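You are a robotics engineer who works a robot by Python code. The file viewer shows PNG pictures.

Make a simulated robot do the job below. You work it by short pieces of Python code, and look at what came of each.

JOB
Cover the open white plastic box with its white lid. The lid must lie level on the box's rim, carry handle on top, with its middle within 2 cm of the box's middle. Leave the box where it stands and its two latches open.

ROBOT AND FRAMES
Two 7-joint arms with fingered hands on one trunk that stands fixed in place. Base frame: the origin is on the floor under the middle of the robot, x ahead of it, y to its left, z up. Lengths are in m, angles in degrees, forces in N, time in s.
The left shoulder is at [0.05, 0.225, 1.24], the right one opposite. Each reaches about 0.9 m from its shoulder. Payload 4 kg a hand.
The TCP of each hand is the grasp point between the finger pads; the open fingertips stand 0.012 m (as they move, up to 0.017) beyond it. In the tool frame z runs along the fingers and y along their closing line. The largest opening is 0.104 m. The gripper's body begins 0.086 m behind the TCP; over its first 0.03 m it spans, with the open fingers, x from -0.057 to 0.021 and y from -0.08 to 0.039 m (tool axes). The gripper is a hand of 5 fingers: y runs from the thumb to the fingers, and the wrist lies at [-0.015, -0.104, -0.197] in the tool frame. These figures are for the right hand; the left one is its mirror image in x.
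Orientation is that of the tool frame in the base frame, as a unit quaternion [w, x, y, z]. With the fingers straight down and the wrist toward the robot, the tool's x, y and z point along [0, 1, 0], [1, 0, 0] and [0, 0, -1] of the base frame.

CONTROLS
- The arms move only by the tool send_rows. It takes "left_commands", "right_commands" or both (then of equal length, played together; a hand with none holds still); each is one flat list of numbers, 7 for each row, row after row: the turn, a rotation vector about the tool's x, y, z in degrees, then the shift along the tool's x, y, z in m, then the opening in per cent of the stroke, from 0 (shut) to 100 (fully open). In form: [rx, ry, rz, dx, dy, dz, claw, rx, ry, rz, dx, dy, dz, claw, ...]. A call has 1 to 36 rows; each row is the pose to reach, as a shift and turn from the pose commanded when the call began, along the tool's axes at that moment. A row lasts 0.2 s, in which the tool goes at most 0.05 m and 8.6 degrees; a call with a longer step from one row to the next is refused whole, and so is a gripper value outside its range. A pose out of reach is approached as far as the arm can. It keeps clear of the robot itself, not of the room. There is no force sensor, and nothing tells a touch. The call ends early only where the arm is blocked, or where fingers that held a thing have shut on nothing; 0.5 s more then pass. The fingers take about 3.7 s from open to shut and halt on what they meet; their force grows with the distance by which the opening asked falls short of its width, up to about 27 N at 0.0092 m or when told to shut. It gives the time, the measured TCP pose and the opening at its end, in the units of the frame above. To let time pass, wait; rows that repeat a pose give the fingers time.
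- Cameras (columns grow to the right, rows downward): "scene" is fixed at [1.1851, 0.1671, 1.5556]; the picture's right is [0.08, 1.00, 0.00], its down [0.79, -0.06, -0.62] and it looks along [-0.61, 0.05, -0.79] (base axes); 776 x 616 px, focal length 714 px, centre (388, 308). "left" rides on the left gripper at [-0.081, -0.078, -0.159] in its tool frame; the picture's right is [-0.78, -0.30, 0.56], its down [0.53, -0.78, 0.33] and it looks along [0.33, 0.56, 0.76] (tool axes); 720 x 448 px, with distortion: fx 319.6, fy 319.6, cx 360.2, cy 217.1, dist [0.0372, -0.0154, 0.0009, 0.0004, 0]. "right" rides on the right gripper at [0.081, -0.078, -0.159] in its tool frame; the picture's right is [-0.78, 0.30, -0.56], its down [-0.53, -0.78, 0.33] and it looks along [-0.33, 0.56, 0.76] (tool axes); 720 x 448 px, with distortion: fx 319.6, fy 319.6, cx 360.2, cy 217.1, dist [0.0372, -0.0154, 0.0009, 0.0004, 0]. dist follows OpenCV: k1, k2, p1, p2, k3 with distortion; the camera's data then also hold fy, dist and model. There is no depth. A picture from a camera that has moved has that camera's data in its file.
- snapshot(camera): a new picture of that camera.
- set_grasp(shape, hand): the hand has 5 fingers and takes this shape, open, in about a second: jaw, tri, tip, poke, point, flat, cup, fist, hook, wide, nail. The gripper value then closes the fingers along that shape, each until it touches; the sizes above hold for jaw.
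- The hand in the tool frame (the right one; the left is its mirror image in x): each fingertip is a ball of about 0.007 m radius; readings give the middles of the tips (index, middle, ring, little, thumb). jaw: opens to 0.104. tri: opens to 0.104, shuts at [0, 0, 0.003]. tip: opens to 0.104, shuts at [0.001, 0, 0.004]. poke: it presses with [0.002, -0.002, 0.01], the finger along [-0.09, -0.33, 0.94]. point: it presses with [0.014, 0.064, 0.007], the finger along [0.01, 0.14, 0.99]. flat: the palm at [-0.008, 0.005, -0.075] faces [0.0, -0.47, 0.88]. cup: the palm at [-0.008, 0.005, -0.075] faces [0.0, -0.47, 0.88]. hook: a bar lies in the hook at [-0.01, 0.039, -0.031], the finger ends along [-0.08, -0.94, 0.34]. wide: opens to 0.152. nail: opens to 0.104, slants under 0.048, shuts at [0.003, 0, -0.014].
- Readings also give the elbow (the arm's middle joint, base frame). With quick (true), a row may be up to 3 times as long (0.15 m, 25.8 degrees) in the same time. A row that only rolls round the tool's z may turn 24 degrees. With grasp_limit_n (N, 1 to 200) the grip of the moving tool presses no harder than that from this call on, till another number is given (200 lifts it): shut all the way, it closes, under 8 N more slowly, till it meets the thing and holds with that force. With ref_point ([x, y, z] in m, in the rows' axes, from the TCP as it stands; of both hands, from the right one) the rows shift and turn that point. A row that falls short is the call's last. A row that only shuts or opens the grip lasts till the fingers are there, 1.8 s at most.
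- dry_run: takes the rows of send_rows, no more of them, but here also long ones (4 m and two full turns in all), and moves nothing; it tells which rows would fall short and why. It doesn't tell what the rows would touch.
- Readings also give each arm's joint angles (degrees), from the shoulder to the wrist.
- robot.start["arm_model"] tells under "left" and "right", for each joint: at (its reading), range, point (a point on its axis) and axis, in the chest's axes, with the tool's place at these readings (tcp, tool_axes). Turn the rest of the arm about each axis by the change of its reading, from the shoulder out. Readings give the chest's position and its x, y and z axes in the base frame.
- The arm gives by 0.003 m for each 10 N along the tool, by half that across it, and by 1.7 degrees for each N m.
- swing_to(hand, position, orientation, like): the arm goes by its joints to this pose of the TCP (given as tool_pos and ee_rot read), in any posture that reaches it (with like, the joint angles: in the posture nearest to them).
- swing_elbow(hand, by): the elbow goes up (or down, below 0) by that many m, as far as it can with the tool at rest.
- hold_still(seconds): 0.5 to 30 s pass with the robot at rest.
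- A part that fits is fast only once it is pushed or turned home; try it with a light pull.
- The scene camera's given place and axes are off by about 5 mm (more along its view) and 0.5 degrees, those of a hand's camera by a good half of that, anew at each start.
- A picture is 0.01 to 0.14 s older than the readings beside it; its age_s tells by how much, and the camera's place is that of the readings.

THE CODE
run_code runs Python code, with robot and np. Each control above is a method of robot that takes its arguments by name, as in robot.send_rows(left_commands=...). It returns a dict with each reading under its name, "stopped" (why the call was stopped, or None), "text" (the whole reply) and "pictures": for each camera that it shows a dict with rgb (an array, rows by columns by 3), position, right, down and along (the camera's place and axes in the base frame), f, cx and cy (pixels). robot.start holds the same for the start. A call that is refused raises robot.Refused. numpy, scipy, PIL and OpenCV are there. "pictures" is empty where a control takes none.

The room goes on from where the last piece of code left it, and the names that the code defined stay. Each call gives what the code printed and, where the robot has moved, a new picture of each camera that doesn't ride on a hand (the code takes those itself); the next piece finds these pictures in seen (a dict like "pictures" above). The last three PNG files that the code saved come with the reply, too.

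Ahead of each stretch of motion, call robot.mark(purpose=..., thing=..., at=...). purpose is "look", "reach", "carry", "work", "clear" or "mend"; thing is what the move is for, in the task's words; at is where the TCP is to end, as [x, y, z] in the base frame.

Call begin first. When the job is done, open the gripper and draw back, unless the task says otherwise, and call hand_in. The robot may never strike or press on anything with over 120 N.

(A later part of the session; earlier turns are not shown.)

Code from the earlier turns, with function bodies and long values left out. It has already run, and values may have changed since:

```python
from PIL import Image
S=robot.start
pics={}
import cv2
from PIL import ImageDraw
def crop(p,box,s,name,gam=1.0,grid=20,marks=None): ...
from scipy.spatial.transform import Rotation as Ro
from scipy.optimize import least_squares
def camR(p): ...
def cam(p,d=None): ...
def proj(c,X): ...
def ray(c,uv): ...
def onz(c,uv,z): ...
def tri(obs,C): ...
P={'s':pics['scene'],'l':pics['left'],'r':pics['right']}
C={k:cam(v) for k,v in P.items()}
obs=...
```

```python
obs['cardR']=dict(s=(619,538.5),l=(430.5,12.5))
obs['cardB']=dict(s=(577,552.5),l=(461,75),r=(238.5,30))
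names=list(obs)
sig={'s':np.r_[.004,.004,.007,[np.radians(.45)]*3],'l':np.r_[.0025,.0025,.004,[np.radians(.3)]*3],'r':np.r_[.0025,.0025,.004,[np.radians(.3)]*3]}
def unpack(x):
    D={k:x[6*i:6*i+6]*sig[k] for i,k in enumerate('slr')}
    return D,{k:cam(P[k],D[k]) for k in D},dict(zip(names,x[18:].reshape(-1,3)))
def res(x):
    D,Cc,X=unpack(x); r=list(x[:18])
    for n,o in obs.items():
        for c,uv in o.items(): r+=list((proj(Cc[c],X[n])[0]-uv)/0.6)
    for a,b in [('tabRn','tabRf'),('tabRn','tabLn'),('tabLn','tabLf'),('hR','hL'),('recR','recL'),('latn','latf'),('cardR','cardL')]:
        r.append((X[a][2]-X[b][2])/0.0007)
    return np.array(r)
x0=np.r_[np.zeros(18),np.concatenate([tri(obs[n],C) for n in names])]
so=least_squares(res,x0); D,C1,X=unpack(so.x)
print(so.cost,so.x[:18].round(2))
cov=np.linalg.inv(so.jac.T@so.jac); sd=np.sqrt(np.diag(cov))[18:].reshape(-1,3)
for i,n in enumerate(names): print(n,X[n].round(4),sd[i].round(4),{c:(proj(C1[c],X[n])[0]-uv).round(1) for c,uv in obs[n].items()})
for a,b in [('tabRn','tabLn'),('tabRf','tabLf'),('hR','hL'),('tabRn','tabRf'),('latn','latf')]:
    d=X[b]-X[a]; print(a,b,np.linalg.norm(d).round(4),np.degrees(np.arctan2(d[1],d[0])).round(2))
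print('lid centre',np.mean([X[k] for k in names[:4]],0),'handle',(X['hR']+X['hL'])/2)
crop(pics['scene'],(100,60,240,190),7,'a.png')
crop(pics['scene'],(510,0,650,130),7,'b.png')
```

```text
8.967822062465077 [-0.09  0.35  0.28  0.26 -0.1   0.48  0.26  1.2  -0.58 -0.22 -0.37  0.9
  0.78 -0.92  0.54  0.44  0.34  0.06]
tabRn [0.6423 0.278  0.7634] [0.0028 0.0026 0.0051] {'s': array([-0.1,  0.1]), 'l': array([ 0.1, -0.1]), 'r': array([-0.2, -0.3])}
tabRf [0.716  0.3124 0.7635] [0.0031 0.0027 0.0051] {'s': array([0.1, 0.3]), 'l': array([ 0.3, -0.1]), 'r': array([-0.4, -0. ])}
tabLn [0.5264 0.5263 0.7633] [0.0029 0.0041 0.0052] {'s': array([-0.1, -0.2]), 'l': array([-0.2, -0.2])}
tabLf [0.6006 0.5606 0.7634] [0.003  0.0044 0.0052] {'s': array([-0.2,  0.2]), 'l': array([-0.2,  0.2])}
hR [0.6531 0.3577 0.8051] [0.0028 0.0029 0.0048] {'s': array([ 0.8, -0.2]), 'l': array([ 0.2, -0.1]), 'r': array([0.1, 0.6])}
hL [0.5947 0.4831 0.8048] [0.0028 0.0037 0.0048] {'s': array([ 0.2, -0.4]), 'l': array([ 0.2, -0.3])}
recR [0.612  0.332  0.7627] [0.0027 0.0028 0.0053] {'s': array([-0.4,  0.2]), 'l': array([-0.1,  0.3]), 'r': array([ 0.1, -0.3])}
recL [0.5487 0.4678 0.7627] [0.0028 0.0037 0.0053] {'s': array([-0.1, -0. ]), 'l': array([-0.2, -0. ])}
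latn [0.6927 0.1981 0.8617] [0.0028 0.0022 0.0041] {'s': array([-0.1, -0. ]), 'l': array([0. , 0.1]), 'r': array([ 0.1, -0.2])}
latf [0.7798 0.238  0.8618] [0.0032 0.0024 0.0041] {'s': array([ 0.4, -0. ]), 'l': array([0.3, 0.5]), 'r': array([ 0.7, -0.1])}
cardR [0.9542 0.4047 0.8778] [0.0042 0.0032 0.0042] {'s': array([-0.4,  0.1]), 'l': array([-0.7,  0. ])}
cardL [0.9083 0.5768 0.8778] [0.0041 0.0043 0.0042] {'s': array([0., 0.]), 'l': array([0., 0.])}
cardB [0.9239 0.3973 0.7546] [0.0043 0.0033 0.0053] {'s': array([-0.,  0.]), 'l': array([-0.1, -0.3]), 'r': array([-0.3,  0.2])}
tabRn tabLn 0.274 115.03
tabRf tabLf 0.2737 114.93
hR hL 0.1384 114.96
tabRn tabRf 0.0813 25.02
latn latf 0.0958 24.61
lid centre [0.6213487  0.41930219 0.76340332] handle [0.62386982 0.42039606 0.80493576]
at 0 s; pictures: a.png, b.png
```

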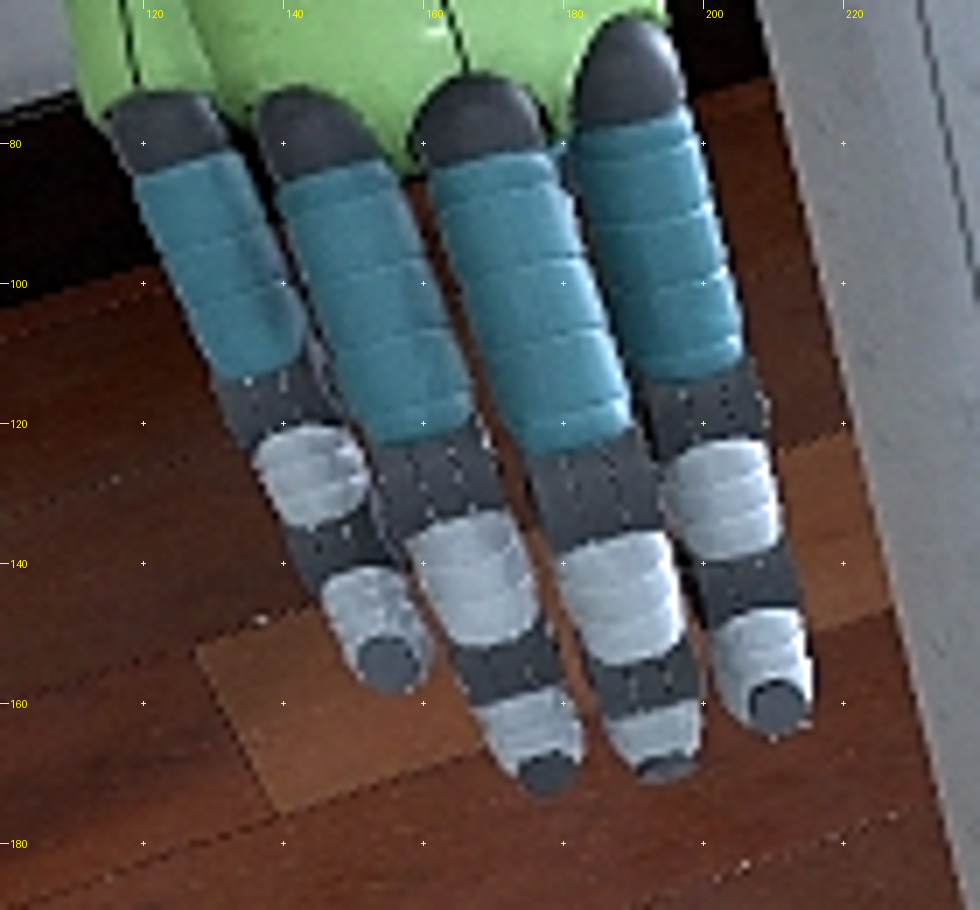

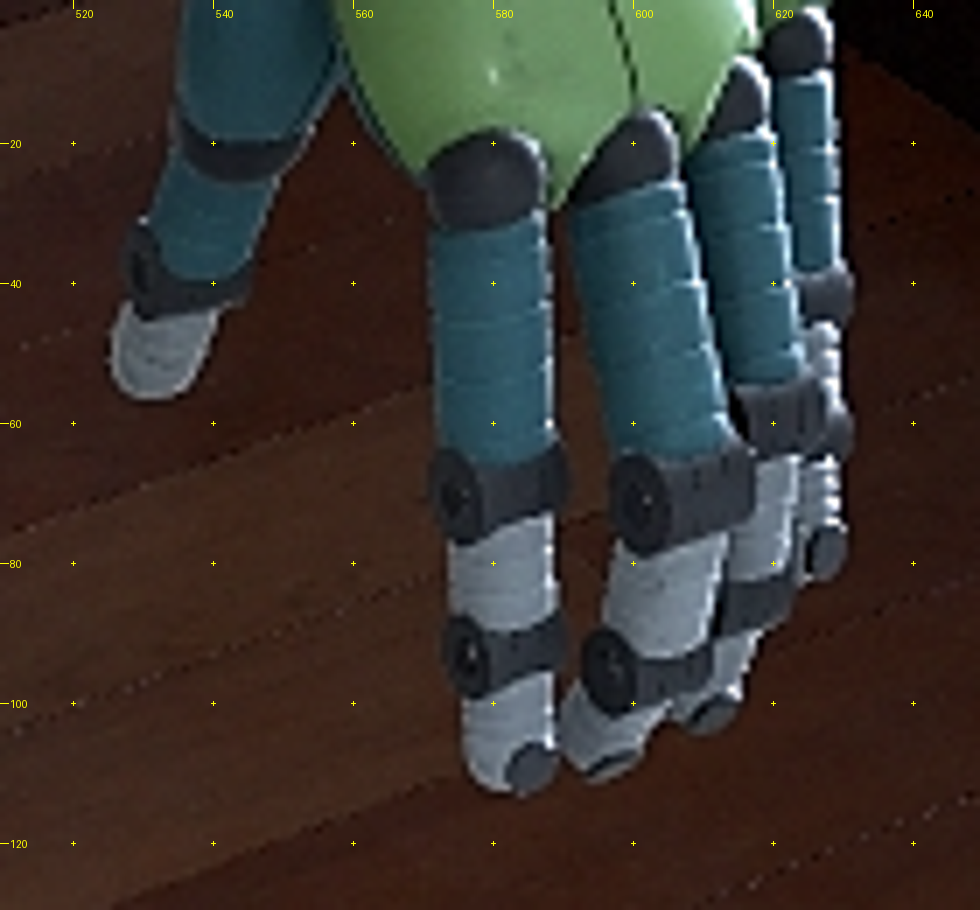

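```python
def Rq(q): return Ro.from_quat([q[1],q[2],q[3],q[0]]).as_matrix()
def tips(r,h): return np.array(r[h+'_tool_pos'])+np.array(r[h+'_fingertips'])@Rq(r[h+'_ee_rot']).T
def circ(c,X,rad=0.007):
    out=[]
    for x in np.atleast_2d(X):
        d=x-c['t']; d/=np.linalg.norm(d); a=np.cross(d,[0,1,0.1]); a/=np.linalg.norm(a); b=np.cross(d,a)
        th=np.linspace(0,2*np.pi,25)[:,None]
        out.append(proj(c,np.r_[x+rad*(np.cos(th)*a+np.sin(th)*b),[x]]))
    return np.concatenate(out)
TL=tips(S,'left');TR=tips(S,'right')
crop(pics['scene'],(130,120,240,190),9,'a.png',marks=[(circ(C1['s'],TR),(255,0,0))])
crop(pics['scene'],(510,20,650,130),8,'b.png',marks=[(circ(C1['s'],TL),(255,0,0))])
crop(pics['left'],(250,150,450,410),5,'c.png',marks=[(circ(C1['l'],TL),(255,0,0)),(circ(C['l'],TL),(0,255,0))])
print(proj(C1['s'],TR),proj(C1['s'],TL),proj(C1['l'],TL),proj(C1['r'],TR))
```

```text
[[205.22637222 157.24088093]
 [189.51353278 163.93885681]
 [172.29461178 164.87528886]
 [150.6799562  152.5622356 ]
 [171.27562615  95.16802543]] [[581.4156581  106.10584033]
 [594.78245096 102.92576026]
 [608.73490308  96.50202568]
 [622.68346846  77.4170051 ]
 [531.81511283  50.29191717]] [[349.72431069 196.11105706]
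 [331.76753912 208.27848964]
 [311.15301789 218.31950845]
 [278.92333273 225.0637174 ]
 [402.28016604 372.25838873]] [[370.27110689 203.92094494]
 [387.68125415 215.91512728]
 [409.20034403 225.06262522]
 [443.79723238 231.50484628]
 [316.25564358 387.50903367]]
at 0 s; pictures: a.png, b.png, c.png
```

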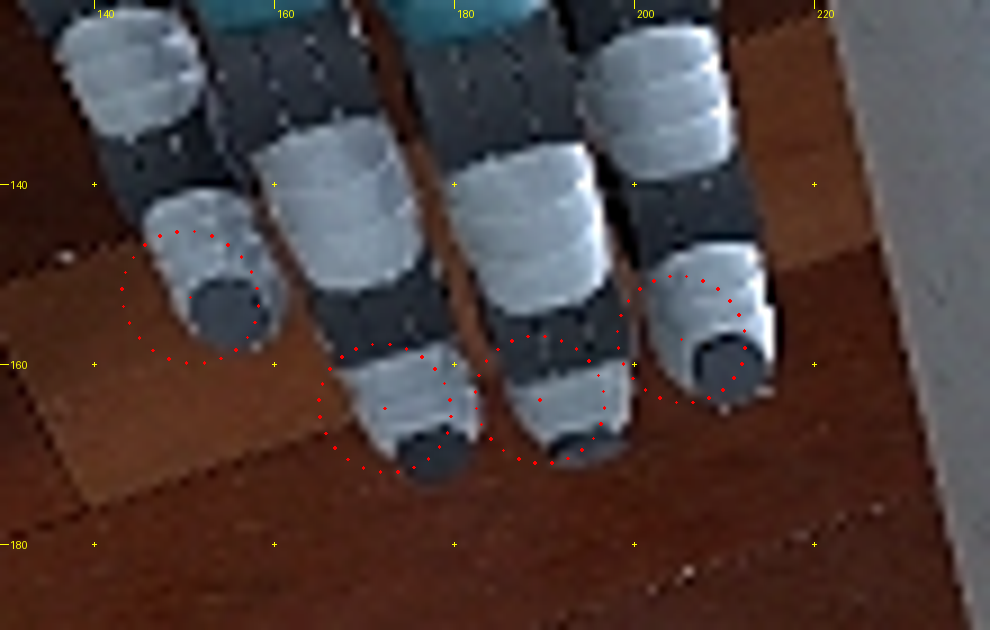

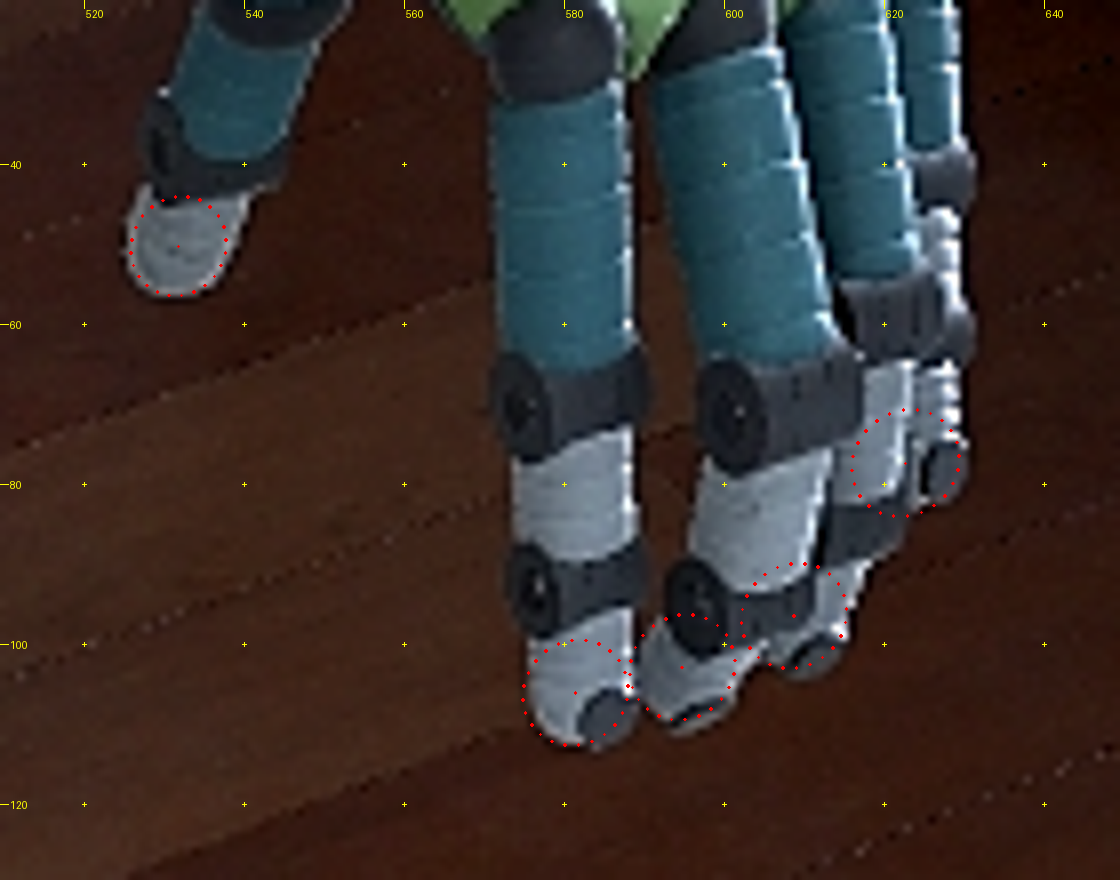

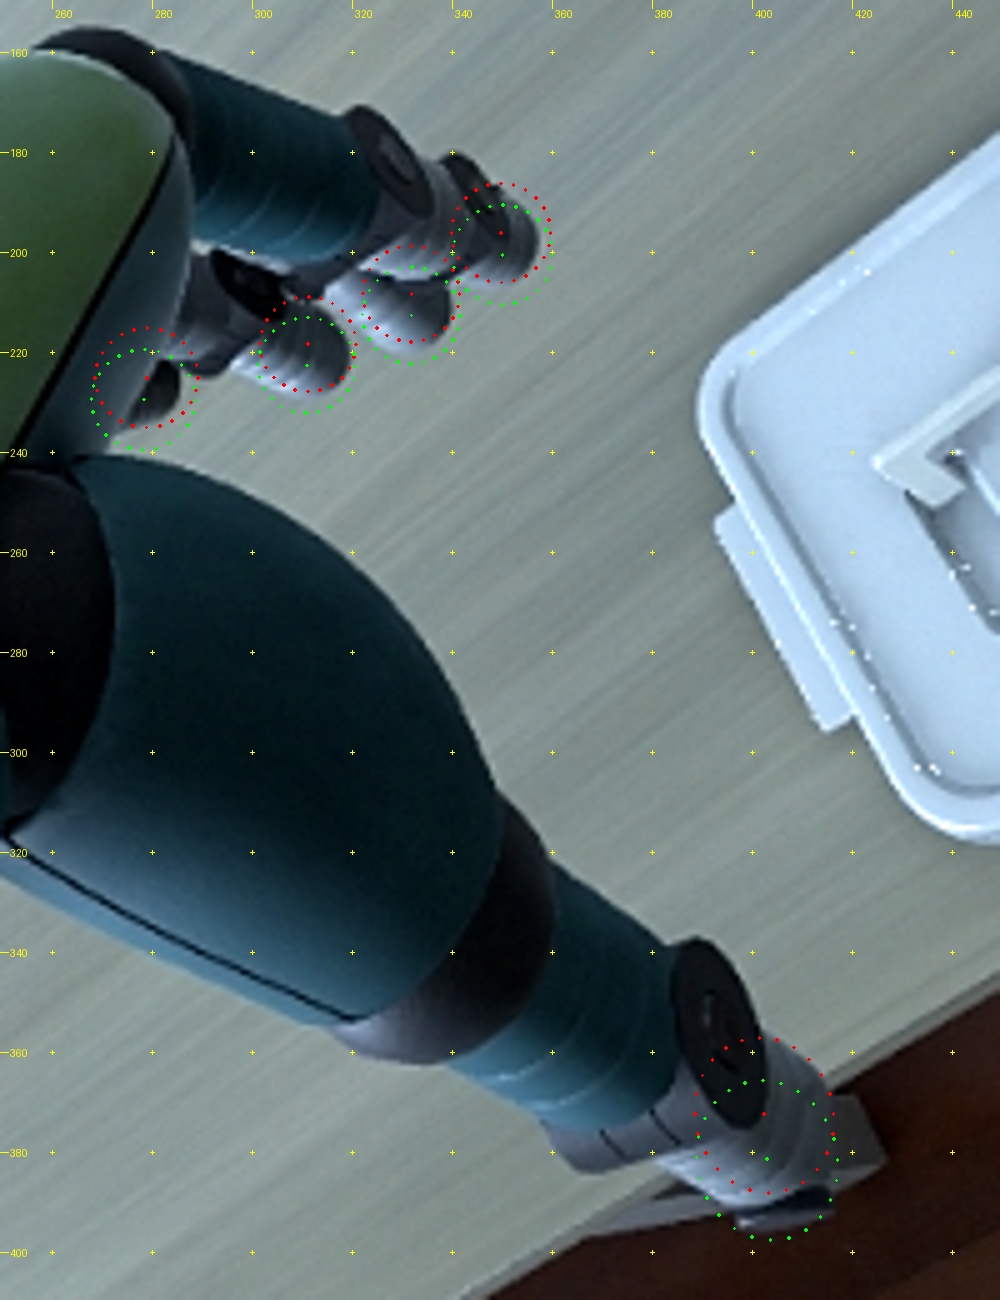

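```python
ft=[('s',TR[0],(208.7,157.5)),('s',TR[1],(193,164.3)),('s',TR[2],(175.7,165.5)),('s',TL[0],(581.8,106)),('s',TL[1],(595,104)),('s',TL[4],(532,50)),
('l',TL[0],(348.5,197)),('l',TL[1],(331,210)),('l',TL[2],(310.5,219.5)),('l',TL[4],(402.5,375)),('r',TR[0],(366.5,201.5)),('r',TR[1],(384.5,214)),('r',TR[2],(405,223.5))]
def c2p(pts,x0,y0,s): return np.array(pts,float)/s+[x0-.5,y0-.5]
# rim top centre-line points
rim={'s':c2p([(250,382),(450,289),(650,195),(880,88),(985,63),(1085,118),(1200,275),(1300,420),(1368,560),(1310,660),(1100,768),(900,871),(700,974),(500,1078),(400,1105),(310,1030),(250,890),(160,675),(101,520),(150,435)],150,310,5),
'r':c2p([(420,87),(540,145),(700,256),(900,398),(1050,507),(300,213),(200,382),(136,510),(190,602),(400,719),(600,834),(800,950),(960,1031)],210,60,6),
'l':c2p([(150,40),(220,118),(400,207),(600,308),(800,410),(1030,488)],560,0,7)}
def sdrr(Xw,cx,cy,th,a,b,r):
    d=Xw[:,:2]-[cx,cy]; u=d@[np.cos(th),np.sin(th)]; v=d@[-np.sin(th),np.cos(th)]
    q=np.c_[abs(u)-a+r,abs(v)-b+r]
    return np.linalg.norm(np.maximum(q,0),axis=1)+np.minimum(q.max(1),0)-r
def rr(cx,cy,th,a,b,r,z,n=160):
    pts=[]
    for k,(su,sv) in enumerate([(1,1),(-1,1),(-1,-1),(1,-1)]):
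        for t in np.linspace(0,np.pi/2,8)+k*np.pi/2: pts.append([su*(a-r)+r*np.cos(t),sv*(b-r)+r*np.sin(t)])
    pts=np.array(pts+[pts[0]]); s=np.r_[0,np.cumsum(np.linalg.norm(np.diff(pts,axis=0),axis=1))]
    ss=np.linspace(0,s[-1],n); u=np.interp(ss,s,pts[:,0]); v=np.interp(ss,s,pts[:,1])
    return np.c_[cx+u*np.cos(th)-v*np.sin(th),cy+u*np.sin(th)+v*np.cos(th),np.full(n,z)]
def res2(y):
    x=y[:-7]; B=y[-7:]; r=list(res(x)); D,Cc,X=unpack(x)
    for c,T,uv in ft: r+=list((proj(Cc[c],T)[0]-uv)/(1.5 if c=='s' else 2))
    for c,uv in rim.items(): r+=list(sdrr(onz(Cc[c],uv,B[6]),*B[:6])/0.001)
    return np.array(r)
so2=least_squares(res2,np.r_[so.x,0.79,0.09,np.radians(25),0.085,0.125,0.025,0.875],x_scale='jac')
D,C1,X=unpack(so2.x[:-7]); B=so2.x[-7:]
sd=np.sqrt(np.diag(np.linalg.inv(so2.jac.T@so2.jac)))
print(so2.cost,so2.x[:18].round(2)); print('box',B.round(4),np.degrees(B[2]),sd[-7:].round(4))
for c,uv in rim.items(): print(c,(1000*sdrr(onz(C1[c],uv,B[6]),*B[:6])).round(1))
for i,n in enumerate(names): print(n,X[n].round(4),sd[18+3*i:21+3*i].round(4))
Lc=np.mean([X[k] for k in names[:4]],0)
print('lid centre',Lc,'handle',(X['hR']+X['hL'])/2)
def rect(c,rgb,cx,cy,th,z,hu=0.12,hv=0.17,res=0.00025):
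    u=np.arange(-hu,hu,res); v=np.arange(-hv,hv,res); V,U=np.meshgrid(v,u)
    Xw=np.c_[(cx+U*np.cos(th)-V*np.sin(th)).ravel(),(cy+U*np.sin(th)+V*np.cos(th)).ravel(),np.full(U.size,z)]
    uv=proj(c,Xw).astype(np.float32).reshape(*U.shape,2)
    im=cv2.remap(rgb,uv[...,0],uv[...,1],cv2.INTER_CUBIC).astype(float)
    im=Image.fromarray(np.clip(im*1.5,0,255).astype(np.uint8)); d=ImageDraw.Draw(im)
    for a in np.arange(-hu,hu,0.01):
        for b in np.arange(-hv,hv,0.01):
            x=(b+hv)/res;y=(a+hu)/res; big=abs(round(a*100))%5==0 and abs(round(b*100))%5==0
            d.ellipse([x-1-big,y-1-big,x+1+big,y+1+big],fill=(255,0,0) if big else (255,255,0))
    return im
rect(C1['s'],P['s']['rgb'],B[0],B[1],B[2],B[6]).save('a.png')
rect(C1['s'],P['s']['rgb'],Lc[0],Lc[1],np.radians(25),Lc[2]+0.003).save('b.png')
rect(C1['l'],P['l']['rgb'],Lc[0],Lc[1],np.radians(25),Lc[2]+0.003).save('c.png')
```

```text
27.51451580879523 [-0.29  0.29 -0.53  0.06 -0.3   0.9   0.25  0.55 -0.63 -0.75  0.2   1.08
  2.08 -0.59  0.85 -0.01 -0.22 -0.16]
box [0.7937 0.0927 0.4385 0.0893 0.1206 0.0272 0.8737] 25.123469111264214 [0.0011 0.0008 0.004  0.0004 0.0005 0.0012 0.0012]
s [-1.2 -0.4  0.6  1.6 -0.7 -0.9  0.6  0.7 -0.9  0.6  0.2 -0.2 -0.5 -0.7
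  0.9  0.3  0.2 -0.4 -0.4 -1.6]
r [-0.2 -0.7  0.5  0.8  0.1  1.2  0.6  1.3  0.3 -0.9 -0.2  0.9  0.6]
l [-0.2 -2.  -1.2 -0.2  0.8  0.8]
tabRn [0.6431 0.2761 0.7609] [0.0011 0.0009 0.0018]
tabRf [0.7171 0.3106 0.761 ] [0.0012 0.001  0.0018]
tabLn [0.5268 0.5259 0.7606] [0.0014 0.0016 0.0018]
tabLf [0.6015 0.5604 0.7606] [0.0014 0.0017 0.0019]
hR [0.654  0.3562 0.8029] [0.0011 0.001  0.0016]
hL [0.5954 0.4825 0.8025] [0.0012 0.0013 0.0017]
recR [0.6127 0.3304 0.7603] [0.0011 0.001  0.0019]
recL [0.5492 0.4671 0.7602] [0.0013 0.0014 0.0019]
latn [0.6938 0.196  0.8602] [0.001  0.0008 0.0013]
latf [0.781  0.236  0.8602] [0.0011 0.0009 0.0013]
cardR [0.9566 0.4039 0.875 ] [0.0015 0.0014 0.0017]
cardL [0.9109 0.5772 0.8749] [0.0015 0.0018 0.0017]
cardB [0.9262 0.3961 0.7508] [0.0016 0.0014 0.0022]
lid centre [0.62214107 0.41825999 0.76078586] handle [0.62474644 0.4193837  0.80270616]
at 0 s; pictures: a.png, b.png, c.png
```

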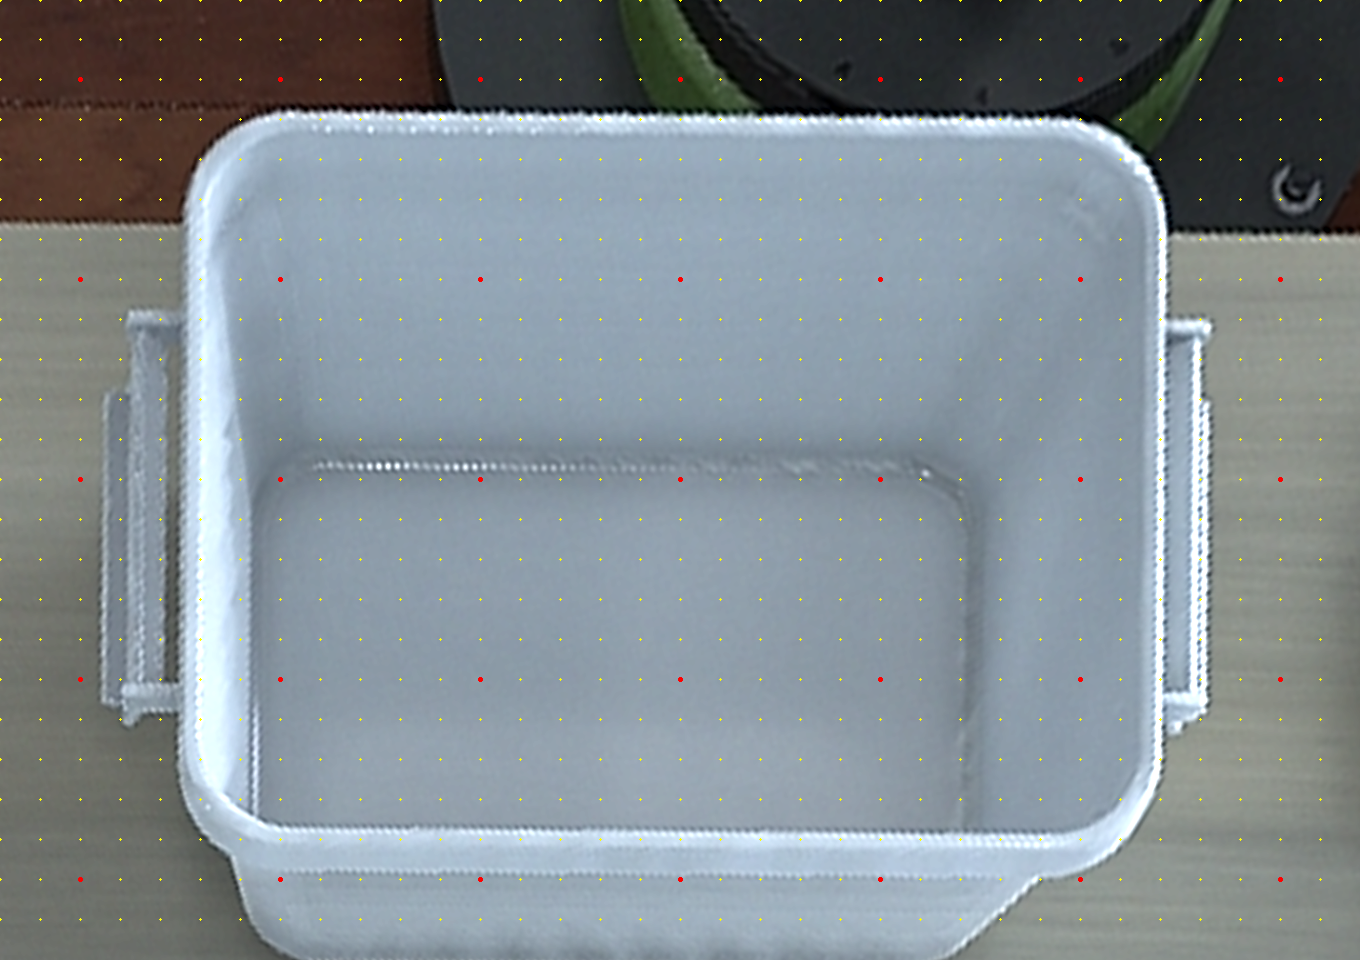

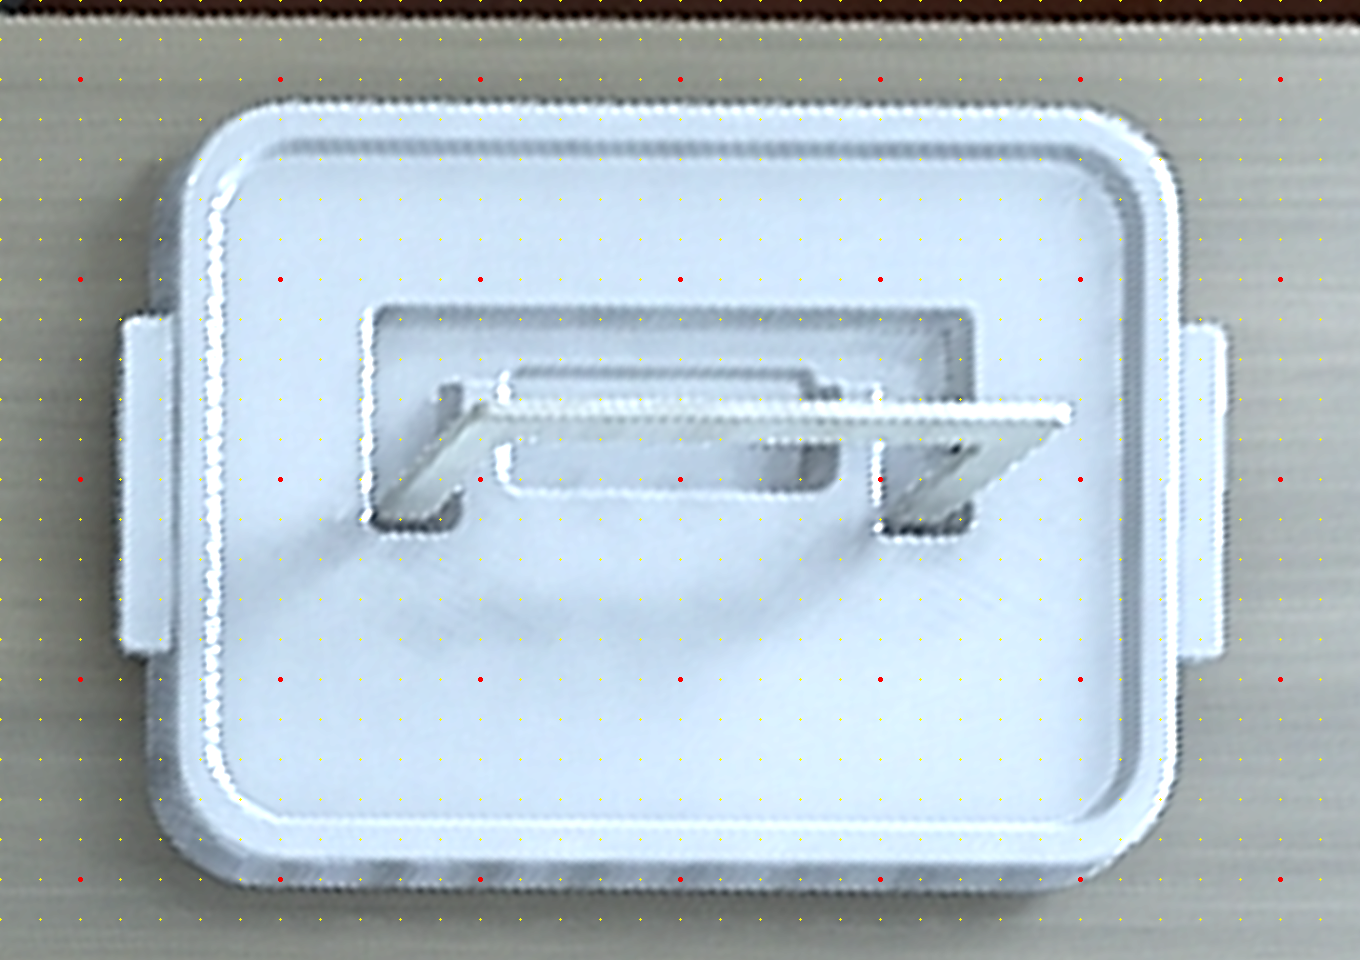

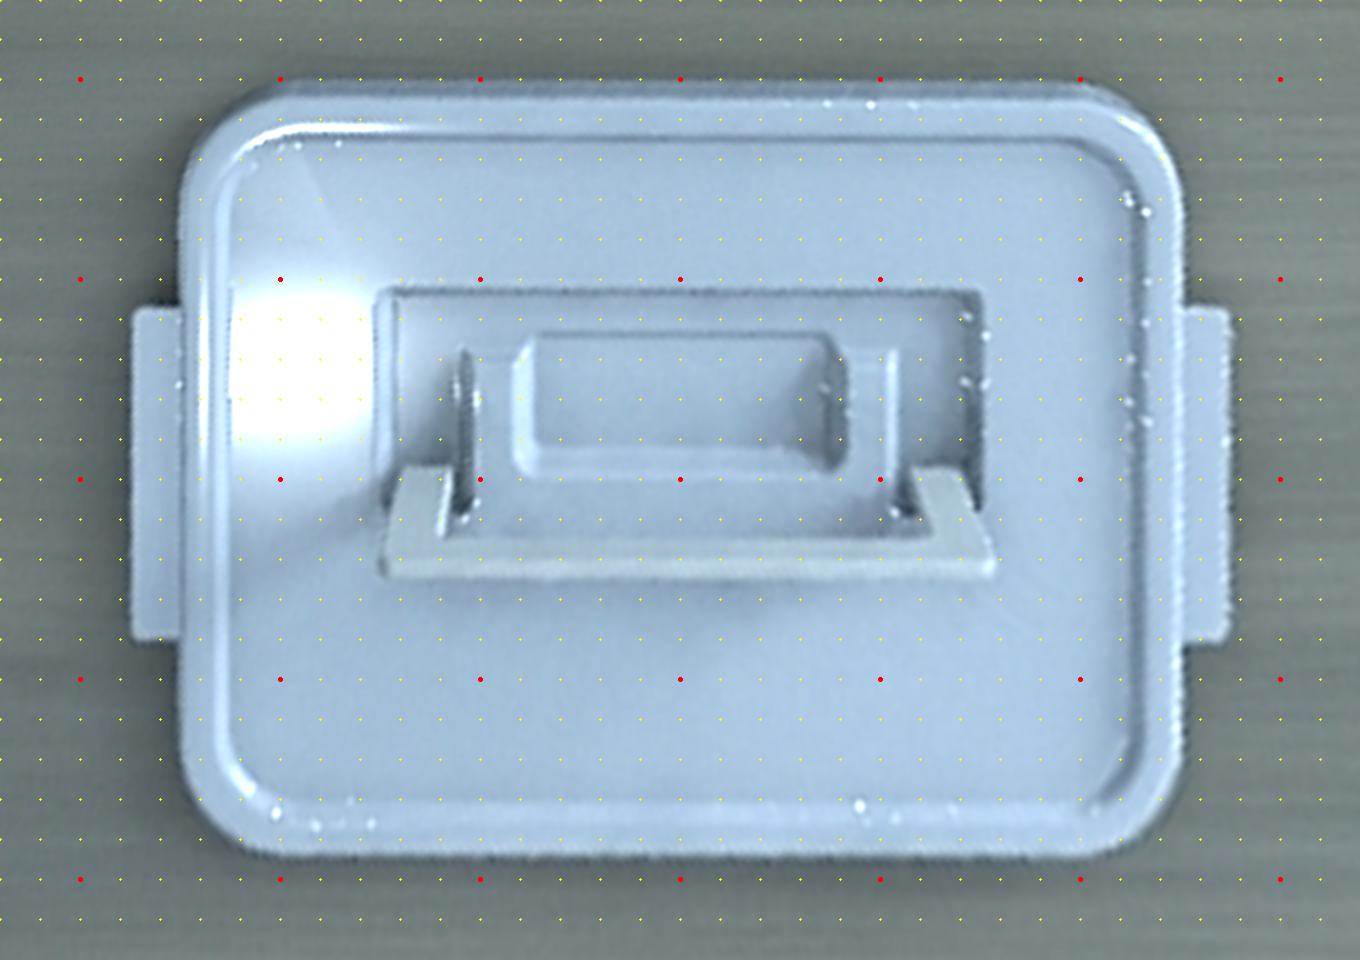

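```python
def toolR(yaw,lean=0):
    t=np.radians(yaw); y=np.array([np.cos(t),np.sin(t),0]); z=np.array([0,0,-1.]); R=np.c_[np.cross(y,z),y,z]
    return R@Ro.from_rotvec([np.radians(lean),0,0]).as_matrix()
def rows(p0,R0,poses):
    out=[]
    for p,R,g in poses:
        out+=list(np.degrees(Ro.from_matrix(R0.T@R).as_rotvec()))+list(R0.T@(np.array(p)-p0))+[g]
    return [float(v) for v in out]
yaw=24.8
U=np.array([np.cos(np.radians(yaw)),np.sin(np.radians(yaw)),0]);V=np.array([-U[1],U[0],0]);Z=np.array([0,0,1.])
G=np.r_[Lc[:2],0.7995]+0.0033*U-0.003*V
Bc=np.r_[B[:2],0]-0.0007*V
Pl=Bc+0.0033*U-0.003*V+Z*(0.7995+0.8737-0.762)
print(G,Pl)
p0=np.array(S['left_tool_pos']);R0=Rq(S['left_ee_rot'])
for lean in [0,-10,-20]:
    Rg=toolR(yaw,lean)
    r=robot.dry_run(left_commands=rows(p0,R0,[(G+0.06*Z,Rg,40),(G,Rg,40),(G+0.16*Z,Rg,0),((G+Pl)/2*[1,1,0]+Z*0.96,Rg,0),(Pl+0.045*Z,Rg,0),(Pl,Rg,0),(Pl+0.1*Z,Rg,40)]))
    print(lean,Rg[:,2].round(2),r['text'])
```

```text
[0.6263951  0.41692085 0.7995    ] [0.79821753 0.09068274 0.9112    ]
0 [ 0.  0. -1.] every row is in reach
left fingertips at the last pose, as now bent (base frame): [[0.853, 0.11, 1.008], [0.847, 0.126, 1.007], [0.841, 0.142, 1.011], [0.832, 0.154, 1.03], [0.745, 0.067, 1.01]]
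-10 [ 0.16  0.07 -0.98] every row is in reach
left fingertips at the last pose, as now bent (base frame): [[0.853, 0.11, 1.018], [0.847, 0.126, 1.018], [0.84, 0.142, 1.022], [0.828, 0.153, 1.04], [0.746, 0.067, 0.999]]
-20 [ 0.31  0.14 -0.94] left hand would fall short: row 5, 6, 7 (row 5: the arm would meet the other arm; short by 0.031 m and 0.0 degrees; another posture of the arm reaches the last pose)
left fingertips at the last pose, as now bent (base frame): [[0.851, 0.109, 1.028], [0.845, 0.125, 1.028], [0.837, 0.14, 1.032], [0.823, 0.15, 1.049], [0.748, 0.068, 0.989]]
at 0 s; pictures: scene
```

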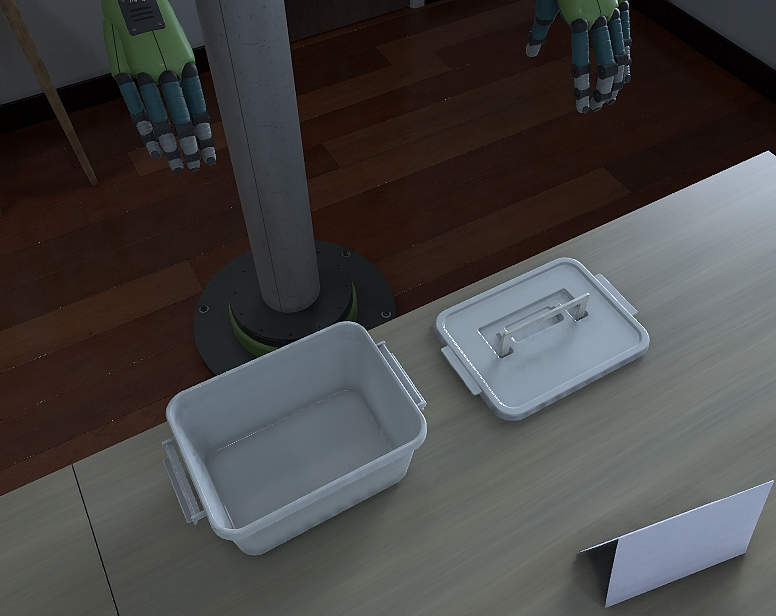

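```python
Rg=toolR(yaw)
for nm,d in [('-V.02',-.02*V),('-V.04',-.04*V),('-V.06',-.06*V),('-U.01',-.01*U),('-U.02',-.02*U),('-U.03',-.03*U),('-U.04',-.04*U),('-U.06',-.06*U),('+U.02',.02*U),('+U.04',.04*U),('-Z',-.03*Z)]:
    r=robot.dry_run(left_commands=rows(p0,R0,[(G+0.06*Z,Rg,40),(G,Rg,40),(G+0.16*Z,Rg,0),((G+Pl)/2*[1,1,0]+Z*0.96,Rg,0),(Pl+0.045*Z+d,Rg,0),(Pl+d,Rg,0),(Pl+0.1*Z+d,Rg,40)]))
    print(nm,r['text'].split('\n')[0])
print(r.keys())
```

```text
-V.02 left hand would fall short: row 5, 6, 7 (row 5: the arm is stretched; short by 0.005 m and 0.0 degrees; another posture of the arm reaches the last pose)
-V.04 left hand would fall short: row 5, 6, 7 (row 5: the arm is stretched; short by 0.024 m and 0.0 degrees; no clear posture reaches the last pose from here; it does with the tool turned by [-10.0, -28.0, 0.0] degrees about the base axes)
-V.06 left hand would fall short: row 5, 6, 7 (row 5: joint 4 at its end (1 is at the shoulder); short by 0.043 m and 0.0 degrees; no clear posture reaches the last pose from here)
-U.01 every row is in reach
-U.02 every row is in reach
-U.03 every row is in reach
-U.04 every row is in reach
-U.06 left hand would fall short: row 5, 6, 7 (row 5: the arm would meet the other arm; short by 0.005 m and 0.0 degrees; another posture of the arm reaches the last pose)
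+U.02 left hand would fall short: row 5, 6, 7 (row 5: the arm is stretched; short by 0.009 m and 0.0 degrees; no clear posture reaches the last pose from here; it does with the tool turned by [-10.0, -28.0, 0.0] degrees about the base axes)
+U.04 left hand would fall short: row 5, 6, 7 (row 5: the arm is stretched; short by 0.029 m and 0.0 degrees; no clear posture reaches the last pose from here; it does with the tool turned by [-10.0, -28.0, 0.0] degrees about the base axes)
-Z left hand would fall short: row 6 (row 6: joint 4 at its end (1 is at the shoulder); short by 0.012 m and 0.0 degrees; another posture of the arm reaches the last pose)
dict_keys(['stopped', 'text', 'left hand would fall short', 'left fingertips at the last pose, as now bent (base frame)', 'pictures'])
at 0 s; pictures: scene
```

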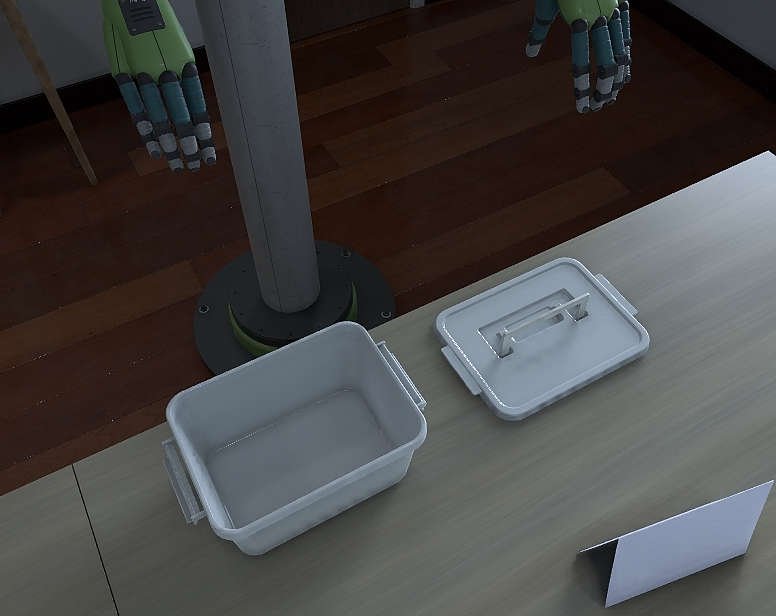

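```python
from scipy.spatial.transform import Slerp
def bez(pts,t):
    pts=[np.array(p,float) for p in pts]
    while len(pts)>1: pts=[a*(1-t)+b*t for a,b in zip(pts[:-1],pts[1:])]
    return pts[0]
def path(ctrl,Ra,Rb,ga,gb,n):
    ts=np.linspace(0,1,400); Q=np.array([bez(ctrl,t) for t in ts]); s=np.r_[0,np.cumsum(np.linalg.norm(np.diff(Q,axis=0),axis=1))]
    sl=Slerp([0,1],Ro.from_matrix([Ra,Rb])); out=[]
    for i in range(1,n+1):
        e=i/n; e=e*e*(3-2*e); t=np.interp(e*s[-1],s,ts) if s[-1]>0 else e
        out.append((bez(ctrl,t),sl(e).as_matrix(),ga+(gb-ga)*i/n))
    return out
cur=dict(p=p0.copy(),R=R0.copy(),g=100)
def go(poses,**kw):
    r=robot.send_rows(left_commands=rows(cur['p'],cur['R'],poses),**kw)
    cur.update(p=np.array(poses[-1][0]),R=poses[-1][1],g=poses[-1][2])
    print('stopped',r['stopped'],'t',r['time'],'pos',r['left_tool_pos'],'err',(np.array(r['left_tool_pos'])-cur['p']).round(4),'rot err',np.degrees(Ro.from_matrix(cur['R'].T@Rq(r['left_ee_rot'])).as_rotvec()).round(2),'open',r['left_opening'])
    print(r['left_fingertips'],r['left_joint angles'],r['left_elbow'])
    return r
def snap():
    o={}
    for k,c in zip('slr',['scene','left','right']):
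        r=robot.snapshot(camera=c); o[k]=r['pictures'][c]
    return o,{k:cam(o[k],D[k]) for k in o}
Rg=toolR(yaw,-2)
G=np.r_[Lc[:2],0.7995]+0.0033*U-0.002*V
pre=G+0.04*Z
robot.mark(purpose='reach',thing="white lid's carry handle",at=[float(v) for v in G])
r1=go(path([p0,pre+0.12*Z,pre],R0,Rg,100,40,12))
P1,K1=snap()
T1=tips(r1,'left')
bar=np.array([X['hR']*(1-t)+X['hL']*t for t in np.linspace(0,1,15)])
allp=np.array([X[n] for n in names])
crop(P1['l'],(160,0,720,448),3,'a.png',marks=[(proj(K1['l'],bar),(255,0,0)),(proj(K1['l'],allp),(255,0,0)),(circ(K1['l'],T1),(0,255,0))])
crop(P1['s'],(425,190,665,430),5,'b.png',marks=[(proj(K1['s'],bar),(255,0,0)),(circ(K1['s'],T1),(0,255,0))])
```

```text
stopped None t 2.9 pos [0.6246, 0.4187, 0.8386] err [-0.0014  0.0009 -0.0009] rot err [ 0.35 -0.03 -0.21] open 0.042
[[-0.0068, 0.0287, 0.0042], [0.0107, 0.0269, 0.0039], [0.0278, 0.0276, -0.0001], [0.0415, 0.031, -0.0124], [-0.0007, -0.0286, 0.0029]] [30.0, 43.4, -29.0, 82.9, 23.4, -65.1, 45.5] [0.1937, 0.4584, 1.0234]
at 3 s; pictures: scene, a.png, b.png
```

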